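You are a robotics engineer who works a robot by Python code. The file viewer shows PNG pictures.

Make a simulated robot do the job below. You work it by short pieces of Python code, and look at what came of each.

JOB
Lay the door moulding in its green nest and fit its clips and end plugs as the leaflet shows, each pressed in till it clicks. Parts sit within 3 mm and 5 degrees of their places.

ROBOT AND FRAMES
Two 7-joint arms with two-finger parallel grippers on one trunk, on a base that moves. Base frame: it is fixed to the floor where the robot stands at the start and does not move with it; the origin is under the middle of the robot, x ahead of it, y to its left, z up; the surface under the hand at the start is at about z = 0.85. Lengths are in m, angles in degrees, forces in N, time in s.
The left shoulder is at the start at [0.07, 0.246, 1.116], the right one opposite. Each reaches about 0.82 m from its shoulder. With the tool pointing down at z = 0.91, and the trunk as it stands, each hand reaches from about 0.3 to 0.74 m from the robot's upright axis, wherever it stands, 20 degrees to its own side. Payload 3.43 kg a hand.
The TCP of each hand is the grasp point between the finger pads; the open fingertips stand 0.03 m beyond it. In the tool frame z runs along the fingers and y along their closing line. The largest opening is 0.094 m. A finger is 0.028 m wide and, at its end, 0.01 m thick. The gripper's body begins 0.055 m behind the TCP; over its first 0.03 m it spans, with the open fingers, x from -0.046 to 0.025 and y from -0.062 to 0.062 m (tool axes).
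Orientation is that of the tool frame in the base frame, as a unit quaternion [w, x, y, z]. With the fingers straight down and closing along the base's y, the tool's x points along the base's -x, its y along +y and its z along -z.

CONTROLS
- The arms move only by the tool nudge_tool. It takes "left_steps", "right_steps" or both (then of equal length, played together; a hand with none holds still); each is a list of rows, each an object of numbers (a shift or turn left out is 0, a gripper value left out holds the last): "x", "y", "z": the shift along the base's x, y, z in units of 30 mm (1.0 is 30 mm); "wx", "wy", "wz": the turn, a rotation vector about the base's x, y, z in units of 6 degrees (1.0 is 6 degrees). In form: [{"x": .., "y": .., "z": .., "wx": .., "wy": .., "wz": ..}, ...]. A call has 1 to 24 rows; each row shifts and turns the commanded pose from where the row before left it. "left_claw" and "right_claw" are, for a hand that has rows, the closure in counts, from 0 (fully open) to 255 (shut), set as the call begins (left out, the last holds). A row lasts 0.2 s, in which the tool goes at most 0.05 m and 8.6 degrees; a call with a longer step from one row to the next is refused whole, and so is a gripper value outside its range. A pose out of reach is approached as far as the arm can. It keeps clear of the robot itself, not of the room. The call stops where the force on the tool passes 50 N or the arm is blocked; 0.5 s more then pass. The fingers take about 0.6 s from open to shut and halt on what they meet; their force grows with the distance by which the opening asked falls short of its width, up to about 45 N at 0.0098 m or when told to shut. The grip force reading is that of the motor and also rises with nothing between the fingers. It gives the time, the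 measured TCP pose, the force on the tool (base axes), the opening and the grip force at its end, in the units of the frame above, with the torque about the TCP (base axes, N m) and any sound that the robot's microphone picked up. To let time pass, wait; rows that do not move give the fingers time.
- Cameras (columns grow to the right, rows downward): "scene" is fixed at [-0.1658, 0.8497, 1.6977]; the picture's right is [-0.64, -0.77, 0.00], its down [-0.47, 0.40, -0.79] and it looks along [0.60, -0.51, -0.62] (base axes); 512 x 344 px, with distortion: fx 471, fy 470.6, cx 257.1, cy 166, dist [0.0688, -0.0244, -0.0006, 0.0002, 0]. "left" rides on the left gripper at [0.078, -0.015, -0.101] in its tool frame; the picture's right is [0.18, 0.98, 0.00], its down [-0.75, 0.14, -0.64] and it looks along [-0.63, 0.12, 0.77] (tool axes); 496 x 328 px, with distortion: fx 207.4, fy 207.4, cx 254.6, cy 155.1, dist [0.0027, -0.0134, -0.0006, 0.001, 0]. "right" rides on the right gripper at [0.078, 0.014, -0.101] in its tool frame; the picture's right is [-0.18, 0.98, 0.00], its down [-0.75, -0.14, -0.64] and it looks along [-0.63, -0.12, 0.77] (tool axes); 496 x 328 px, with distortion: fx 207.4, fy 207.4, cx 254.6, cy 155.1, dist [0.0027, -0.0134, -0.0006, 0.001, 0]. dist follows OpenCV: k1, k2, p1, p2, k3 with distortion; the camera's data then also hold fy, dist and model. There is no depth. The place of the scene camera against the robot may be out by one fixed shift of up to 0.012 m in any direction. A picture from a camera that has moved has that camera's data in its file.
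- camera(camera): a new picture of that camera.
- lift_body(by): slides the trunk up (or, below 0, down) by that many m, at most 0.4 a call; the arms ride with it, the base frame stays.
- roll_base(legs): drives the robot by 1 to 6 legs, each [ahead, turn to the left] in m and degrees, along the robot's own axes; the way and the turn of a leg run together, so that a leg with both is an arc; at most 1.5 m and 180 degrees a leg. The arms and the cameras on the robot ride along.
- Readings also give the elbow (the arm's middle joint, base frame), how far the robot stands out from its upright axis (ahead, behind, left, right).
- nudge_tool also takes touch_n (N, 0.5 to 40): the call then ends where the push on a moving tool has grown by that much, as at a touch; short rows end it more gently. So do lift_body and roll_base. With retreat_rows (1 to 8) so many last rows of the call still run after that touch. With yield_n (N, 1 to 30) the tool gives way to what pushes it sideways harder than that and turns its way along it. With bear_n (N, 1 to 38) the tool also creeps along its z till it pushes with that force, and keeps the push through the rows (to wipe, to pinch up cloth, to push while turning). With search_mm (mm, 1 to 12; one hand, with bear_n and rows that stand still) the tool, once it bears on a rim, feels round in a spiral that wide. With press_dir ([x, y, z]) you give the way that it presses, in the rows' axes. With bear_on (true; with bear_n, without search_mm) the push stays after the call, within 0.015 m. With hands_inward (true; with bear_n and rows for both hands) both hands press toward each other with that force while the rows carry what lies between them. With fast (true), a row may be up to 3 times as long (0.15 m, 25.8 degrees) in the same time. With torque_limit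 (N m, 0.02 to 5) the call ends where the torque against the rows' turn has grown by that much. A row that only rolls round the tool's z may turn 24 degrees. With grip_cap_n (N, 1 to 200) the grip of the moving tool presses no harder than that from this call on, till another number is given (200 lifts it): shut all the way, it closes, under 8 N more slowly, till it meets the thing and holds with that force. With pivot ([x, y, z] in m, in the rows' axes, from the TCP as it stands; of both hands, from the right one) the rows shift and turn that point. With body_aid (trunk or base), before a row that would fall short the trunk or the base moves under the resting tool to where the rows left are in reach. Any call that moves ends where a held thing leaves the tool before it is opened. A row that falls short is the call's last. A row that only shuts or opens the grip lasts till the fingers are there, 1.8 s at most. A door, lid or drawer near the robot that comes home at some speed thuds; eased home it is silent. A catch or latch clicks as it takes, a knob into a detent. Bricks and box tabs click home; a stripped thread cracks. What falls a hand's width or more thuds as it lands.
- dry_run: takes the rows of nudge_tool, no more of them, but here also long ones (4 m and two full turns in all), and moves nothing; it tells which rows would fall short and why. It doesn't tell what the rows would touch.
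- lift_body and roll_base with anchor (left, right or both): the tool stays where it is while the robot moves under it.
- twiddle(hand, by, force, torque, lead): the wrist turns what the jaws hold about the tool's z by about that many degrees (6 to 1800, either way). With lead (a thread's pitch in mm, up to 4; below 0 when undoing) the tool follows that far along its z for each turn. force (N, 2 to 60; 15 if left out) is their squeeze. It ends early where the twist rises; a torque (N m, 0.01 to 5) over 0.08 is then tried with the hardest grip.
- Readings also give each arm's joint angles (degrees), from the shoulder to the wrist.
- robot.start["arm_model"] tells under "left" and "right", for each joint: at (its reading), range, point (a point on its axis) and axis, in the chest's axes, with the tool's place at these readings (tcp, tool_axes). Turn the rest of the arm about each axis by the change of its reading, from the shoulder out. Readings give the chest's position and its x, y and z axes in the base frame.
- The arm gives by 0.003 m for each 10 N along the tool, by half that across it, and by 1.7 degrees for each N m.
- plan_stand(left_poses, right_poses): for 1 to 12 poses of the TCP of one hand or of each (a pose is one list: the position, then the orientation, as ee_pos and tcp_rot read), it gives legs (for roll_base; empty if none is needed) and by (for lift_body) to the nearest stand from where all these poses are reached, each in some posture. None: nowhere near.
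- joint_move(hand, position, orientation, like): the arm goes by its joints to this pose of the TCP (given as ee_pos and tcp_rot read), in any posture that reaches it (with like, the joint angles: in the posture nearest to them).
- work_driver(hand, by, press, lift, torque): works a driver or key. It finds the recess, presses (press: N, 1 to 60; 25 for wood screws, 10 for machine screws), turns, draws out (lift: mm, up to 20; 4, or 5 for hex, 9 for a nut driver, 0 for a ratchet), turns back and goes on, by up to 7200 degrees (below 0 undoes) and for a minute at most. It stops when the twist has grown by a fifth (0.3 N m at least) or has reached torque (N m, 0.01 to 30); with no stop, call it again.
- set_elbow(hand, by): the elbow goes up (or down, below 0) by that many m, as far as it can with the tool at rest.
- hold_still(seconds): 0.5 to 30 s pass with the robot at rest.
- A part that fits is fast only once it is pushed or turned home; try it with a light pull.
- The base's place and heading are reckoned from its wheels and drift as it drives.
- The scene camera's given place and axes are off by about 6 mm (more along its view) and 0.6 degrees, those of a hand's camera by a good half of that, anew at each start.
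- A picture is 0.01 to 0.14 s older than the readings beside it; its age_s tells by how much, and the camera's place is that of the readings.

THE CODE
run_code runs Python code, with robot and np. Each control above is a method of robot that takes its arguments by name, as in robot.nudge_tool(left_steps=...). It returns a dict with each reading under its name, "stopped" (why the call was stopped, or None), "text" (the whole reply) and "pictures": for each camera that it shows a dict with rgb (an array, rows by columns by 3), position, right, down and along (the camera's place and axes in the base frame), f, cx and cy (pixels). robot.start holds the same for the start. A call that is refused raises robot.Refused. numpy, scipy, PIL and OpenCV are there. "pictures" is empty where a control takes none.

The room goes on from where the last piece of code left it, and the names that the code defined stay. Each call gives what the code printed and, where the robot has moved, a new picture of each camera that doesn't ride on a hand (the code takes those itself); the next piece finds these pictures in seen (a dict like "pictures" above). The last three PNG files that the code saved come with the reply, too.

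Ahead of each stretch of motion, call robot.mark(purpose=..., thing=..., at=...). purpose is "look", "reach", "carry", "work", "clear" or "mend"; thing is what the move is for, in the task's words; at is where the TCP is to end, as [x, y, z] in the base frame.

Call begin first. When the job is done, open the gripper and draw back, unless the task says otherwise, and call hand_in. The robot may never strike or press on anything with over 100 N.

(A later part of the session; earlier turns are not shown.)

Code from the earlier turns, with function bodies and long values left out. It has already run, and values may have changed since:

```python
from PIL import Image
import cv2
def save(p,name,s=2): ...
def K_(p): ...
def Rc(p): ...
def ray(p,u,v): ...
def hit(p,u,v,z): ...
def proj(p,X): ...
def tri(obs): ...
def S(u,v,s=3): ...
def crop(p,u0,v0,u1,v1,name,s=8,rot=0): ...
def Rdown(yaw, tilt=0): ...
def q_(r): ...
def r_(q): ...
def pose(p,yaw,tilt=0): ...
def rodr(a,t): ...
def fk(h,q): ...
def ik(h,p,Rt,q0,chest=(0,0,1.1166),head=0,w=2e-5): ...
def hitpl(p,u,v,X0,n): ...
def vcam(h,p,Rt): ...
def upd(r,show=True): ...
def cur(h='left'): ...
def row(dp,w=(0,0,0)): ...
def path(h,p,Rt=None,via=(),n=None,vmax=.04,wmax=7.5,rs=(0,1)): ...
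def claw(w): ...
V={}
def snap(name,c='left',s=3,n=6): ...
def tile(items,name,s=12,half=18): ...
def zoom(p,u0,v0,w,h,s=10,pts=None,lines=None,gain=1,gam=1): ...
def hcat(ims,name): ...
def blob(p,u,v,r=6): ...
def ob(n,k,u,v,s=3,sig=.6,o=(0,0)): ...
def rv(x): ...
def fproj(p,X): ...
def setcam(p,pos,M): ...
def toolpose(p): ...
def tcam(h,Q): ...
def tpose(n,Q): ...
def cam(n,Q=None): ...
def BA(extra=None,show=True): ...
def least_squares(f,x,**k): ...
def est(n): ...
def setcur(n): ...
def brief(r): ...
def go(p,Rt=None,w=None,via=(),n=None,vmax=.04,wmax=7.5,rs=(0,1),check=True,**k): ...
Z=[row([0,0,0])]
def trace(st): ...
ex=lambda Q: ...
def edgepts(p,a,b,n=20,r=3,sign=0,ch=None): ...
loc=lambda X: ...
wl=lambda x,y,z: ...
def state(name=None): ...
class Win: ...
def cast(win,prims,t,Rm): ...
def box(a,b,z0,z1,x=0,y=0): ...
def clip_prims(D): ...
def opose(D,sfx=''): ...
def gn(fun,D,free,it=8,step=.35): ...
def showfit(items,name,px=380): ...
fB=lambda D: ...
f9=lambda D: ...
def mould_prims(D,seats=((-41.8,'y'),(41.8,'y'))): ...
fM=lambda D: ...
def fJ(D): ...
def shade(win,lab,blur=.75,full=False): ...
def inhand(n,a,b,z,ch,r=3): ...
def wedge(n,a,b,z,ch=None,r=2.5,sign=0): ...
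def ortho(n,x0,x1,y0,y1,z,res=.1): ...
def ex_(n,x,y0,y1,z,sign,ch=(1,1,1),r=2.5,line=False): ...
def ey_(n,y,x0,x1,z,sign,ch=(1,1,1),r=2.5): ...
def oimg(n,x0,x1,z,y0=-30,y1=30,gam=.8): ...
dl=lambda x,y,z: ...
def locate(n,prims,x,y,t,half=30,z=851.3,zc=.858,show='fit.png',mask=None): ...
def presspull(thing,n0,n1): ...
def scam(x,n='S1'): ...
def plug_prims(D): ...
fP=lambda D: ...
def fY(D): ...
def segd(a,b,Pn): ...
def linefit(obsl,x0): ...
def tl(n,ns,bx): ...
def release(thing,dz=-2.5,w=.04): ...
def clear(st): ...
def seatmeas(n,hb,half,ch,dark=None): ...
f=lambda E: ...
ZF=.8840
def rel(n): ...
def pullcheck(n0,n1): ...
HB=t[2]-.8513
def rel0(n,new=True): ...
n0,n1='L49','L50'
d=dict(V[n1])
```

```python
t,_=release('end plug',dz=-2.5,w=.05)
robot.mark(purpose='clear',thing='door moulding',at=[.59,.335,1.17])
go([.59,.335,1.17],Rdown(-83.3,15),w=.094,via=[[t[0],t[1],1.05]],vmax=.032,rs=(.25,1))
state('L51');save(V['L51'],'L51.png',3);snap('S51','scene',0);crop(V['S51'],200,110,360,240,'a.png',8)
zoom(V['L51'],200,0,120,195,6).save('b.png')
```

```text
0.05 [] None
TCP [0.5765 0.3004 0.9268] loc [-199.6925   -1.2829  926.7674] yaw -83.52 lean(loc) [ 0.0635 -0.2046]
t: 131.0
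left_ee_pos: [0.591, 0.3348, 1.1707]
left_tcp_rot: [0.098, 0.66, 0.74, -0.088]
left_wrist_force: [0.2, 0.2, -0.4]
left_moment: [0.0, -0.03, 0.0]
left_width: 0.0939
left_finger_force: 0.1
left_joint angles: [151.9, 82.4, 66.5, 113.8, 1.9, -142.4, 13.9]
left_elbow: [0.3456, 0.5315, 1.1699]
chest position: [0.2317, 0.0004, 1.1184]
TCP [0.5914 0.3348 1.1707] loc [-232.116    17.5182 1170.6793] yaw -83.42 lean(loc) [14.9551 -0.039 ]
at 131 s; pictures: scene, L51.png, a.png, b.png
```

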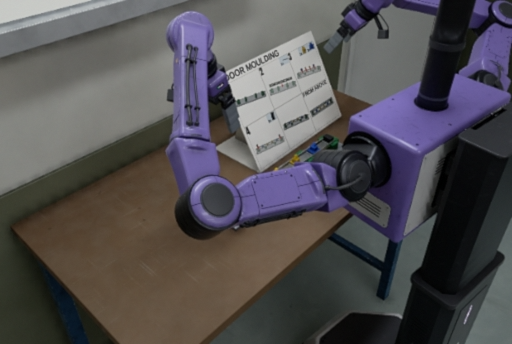

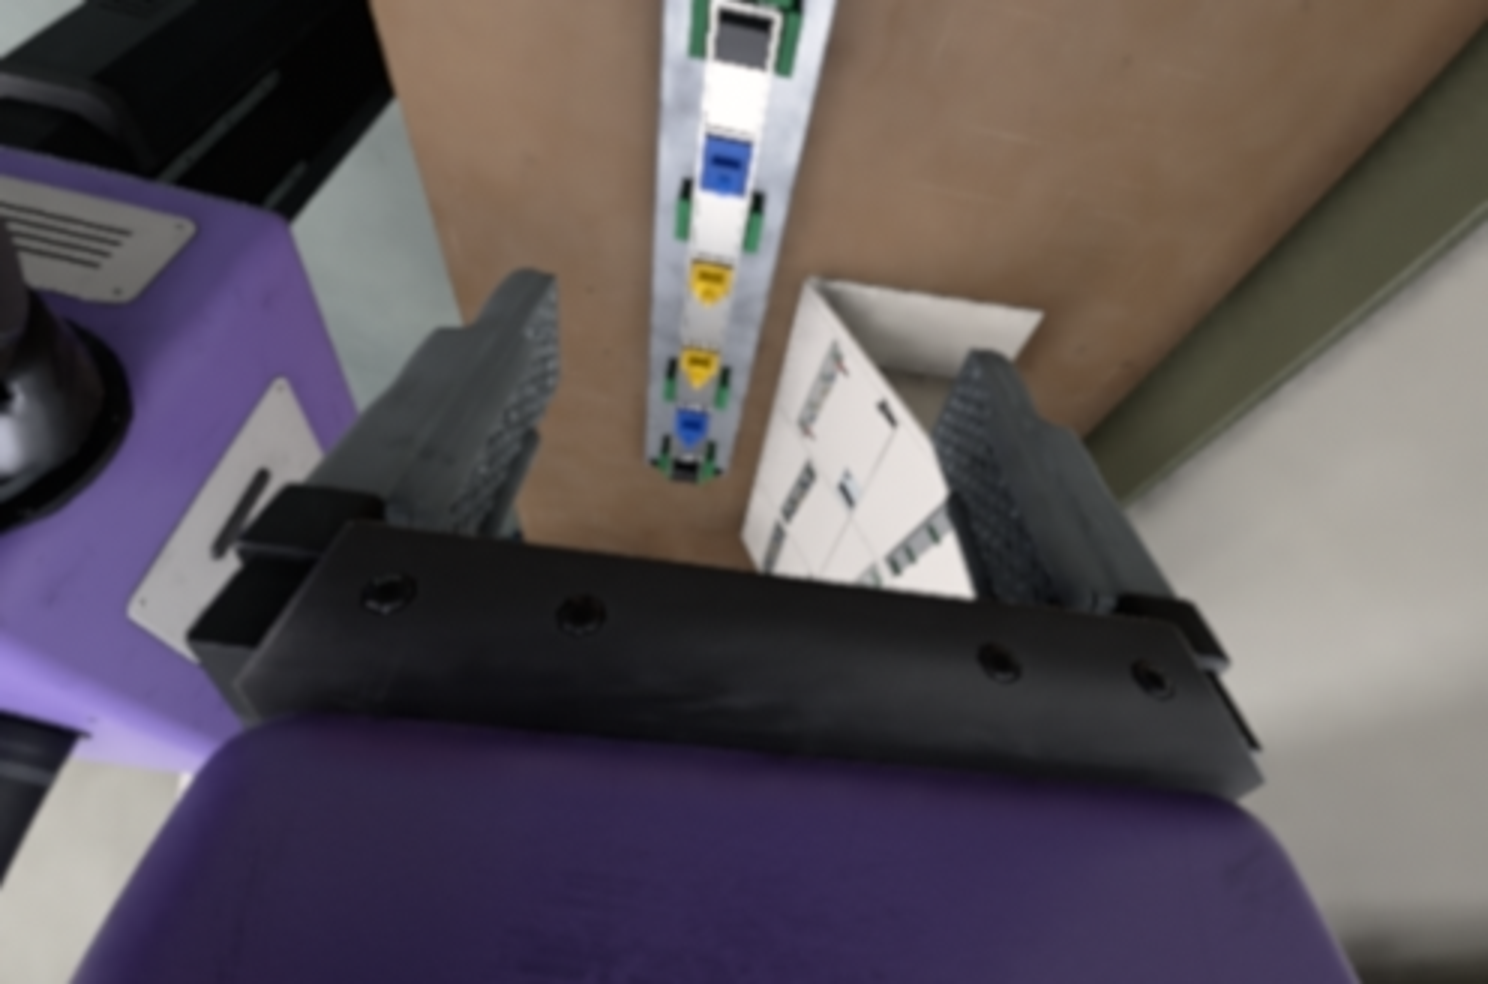

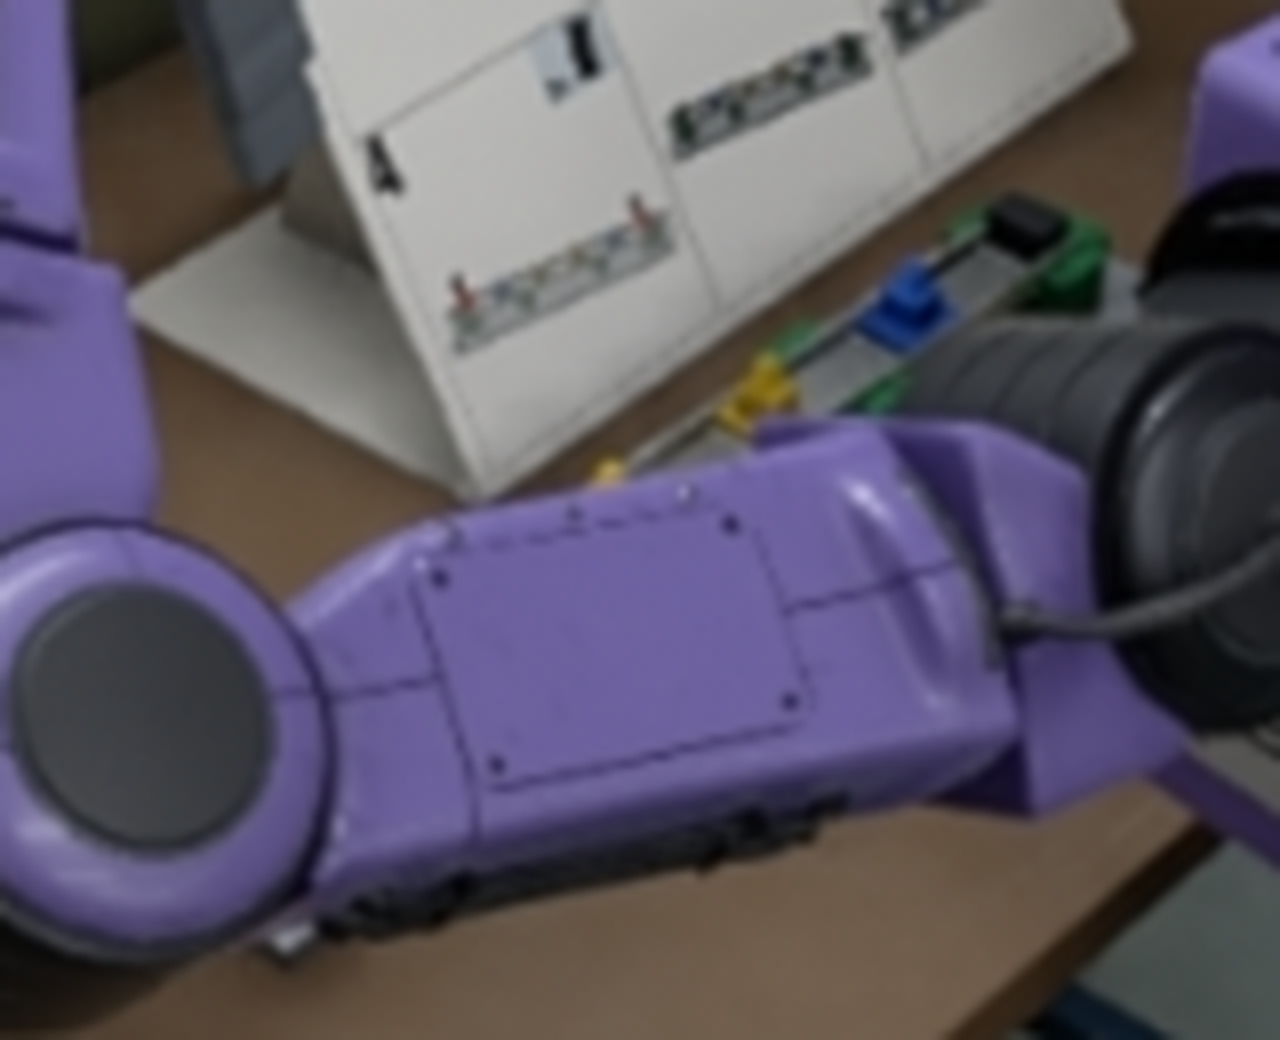

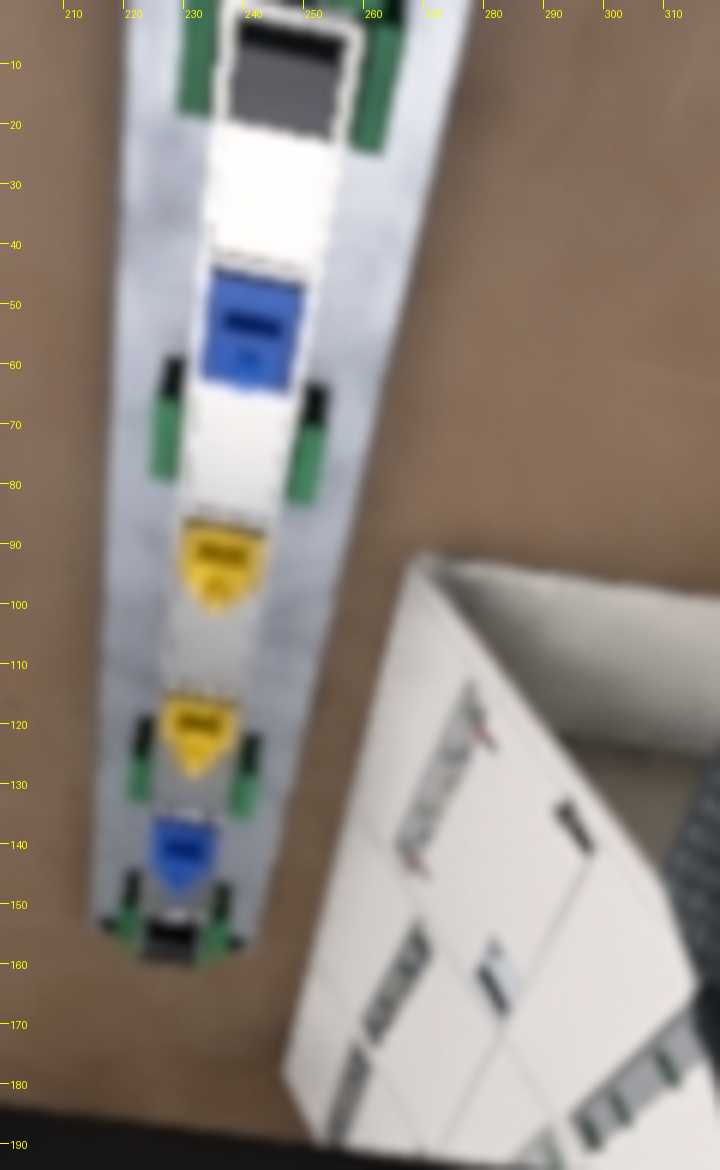

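```python
n='L51'
for x in(-197,-85,82): print('nest mid',x,(ey_(n,-28.8,x-8,x+8,.8874,1,(-1,1,0),4)+ey_(n,27.6,x-8,x+8,.8874,-1,(-1,1,0),4))/2)
print('plug L',(ey_(n,-14.5,-204,-192,ZF+.02,-1,r=3)+ey_(n,13.5,-204,-192,ZF+.02,1,r=3))/2)
for nm,x,h,ch in[('blue',-127,17,(-1,0,1)),('yellow',-43.5,12.5,(1,0,-1)),('yellow',40,12.5,(1,0,-1)),('blue',123.5,17,(-1,0,1))]:
    print(nm,(ey_(n,-14.5,x-h+3,x,ZF+.007,1,ch,4)+ey_(n,13.5,x-h+3,x,ZF+.007,-1,ch,4))/2)
im,xs,ys=ortho(n,-225,250,-45,45,ZF+.007,.3);im=np.clip(im,0,255).astype(np.uint8).transpose(1,0,2).copy()
for x,h in[(-195.5,9),(-125.2,17),(-41.7,12.5),(41.7,12.5),(125.2,17),(195.5,9)]:
    cv2.rectangle(im,(int((x-1.5-h+225)/.3),int((45-14.6)/.3)),(int((x-1.5+h+225)/.3),int((45+13.4)/.3)),(255,0,0))
Image.fromarray(im).save('a.png')
```

```text
nest mid -197 -0.5749999999999993
nest mid -85 -0.9500000000000011
nest mid 82 -0.875
plug L -0.7750000000000004
blue -1.1000000000000005
yellow -1.3000000000000007
yellow -1.0
blue -1.7000000000000002
at 131 s; pictures: a.png
```

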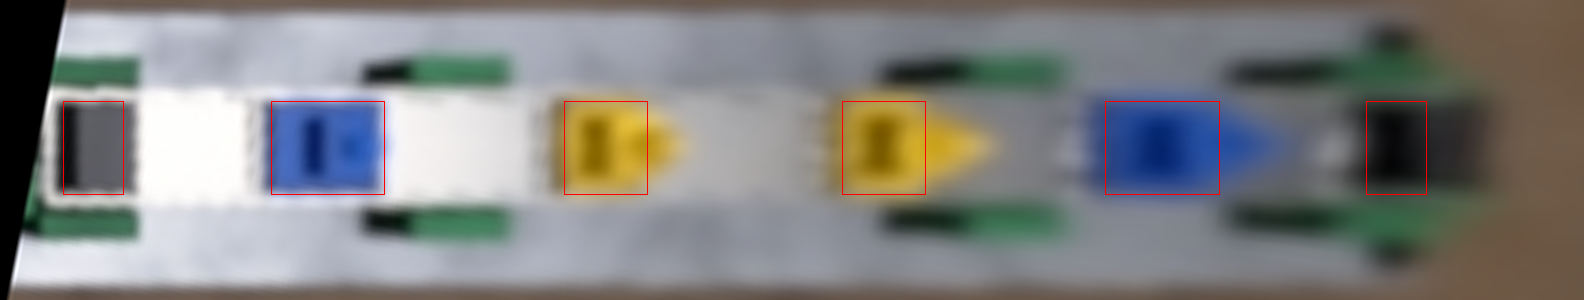

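Request:
hand_in()

```text
Handed in.
```

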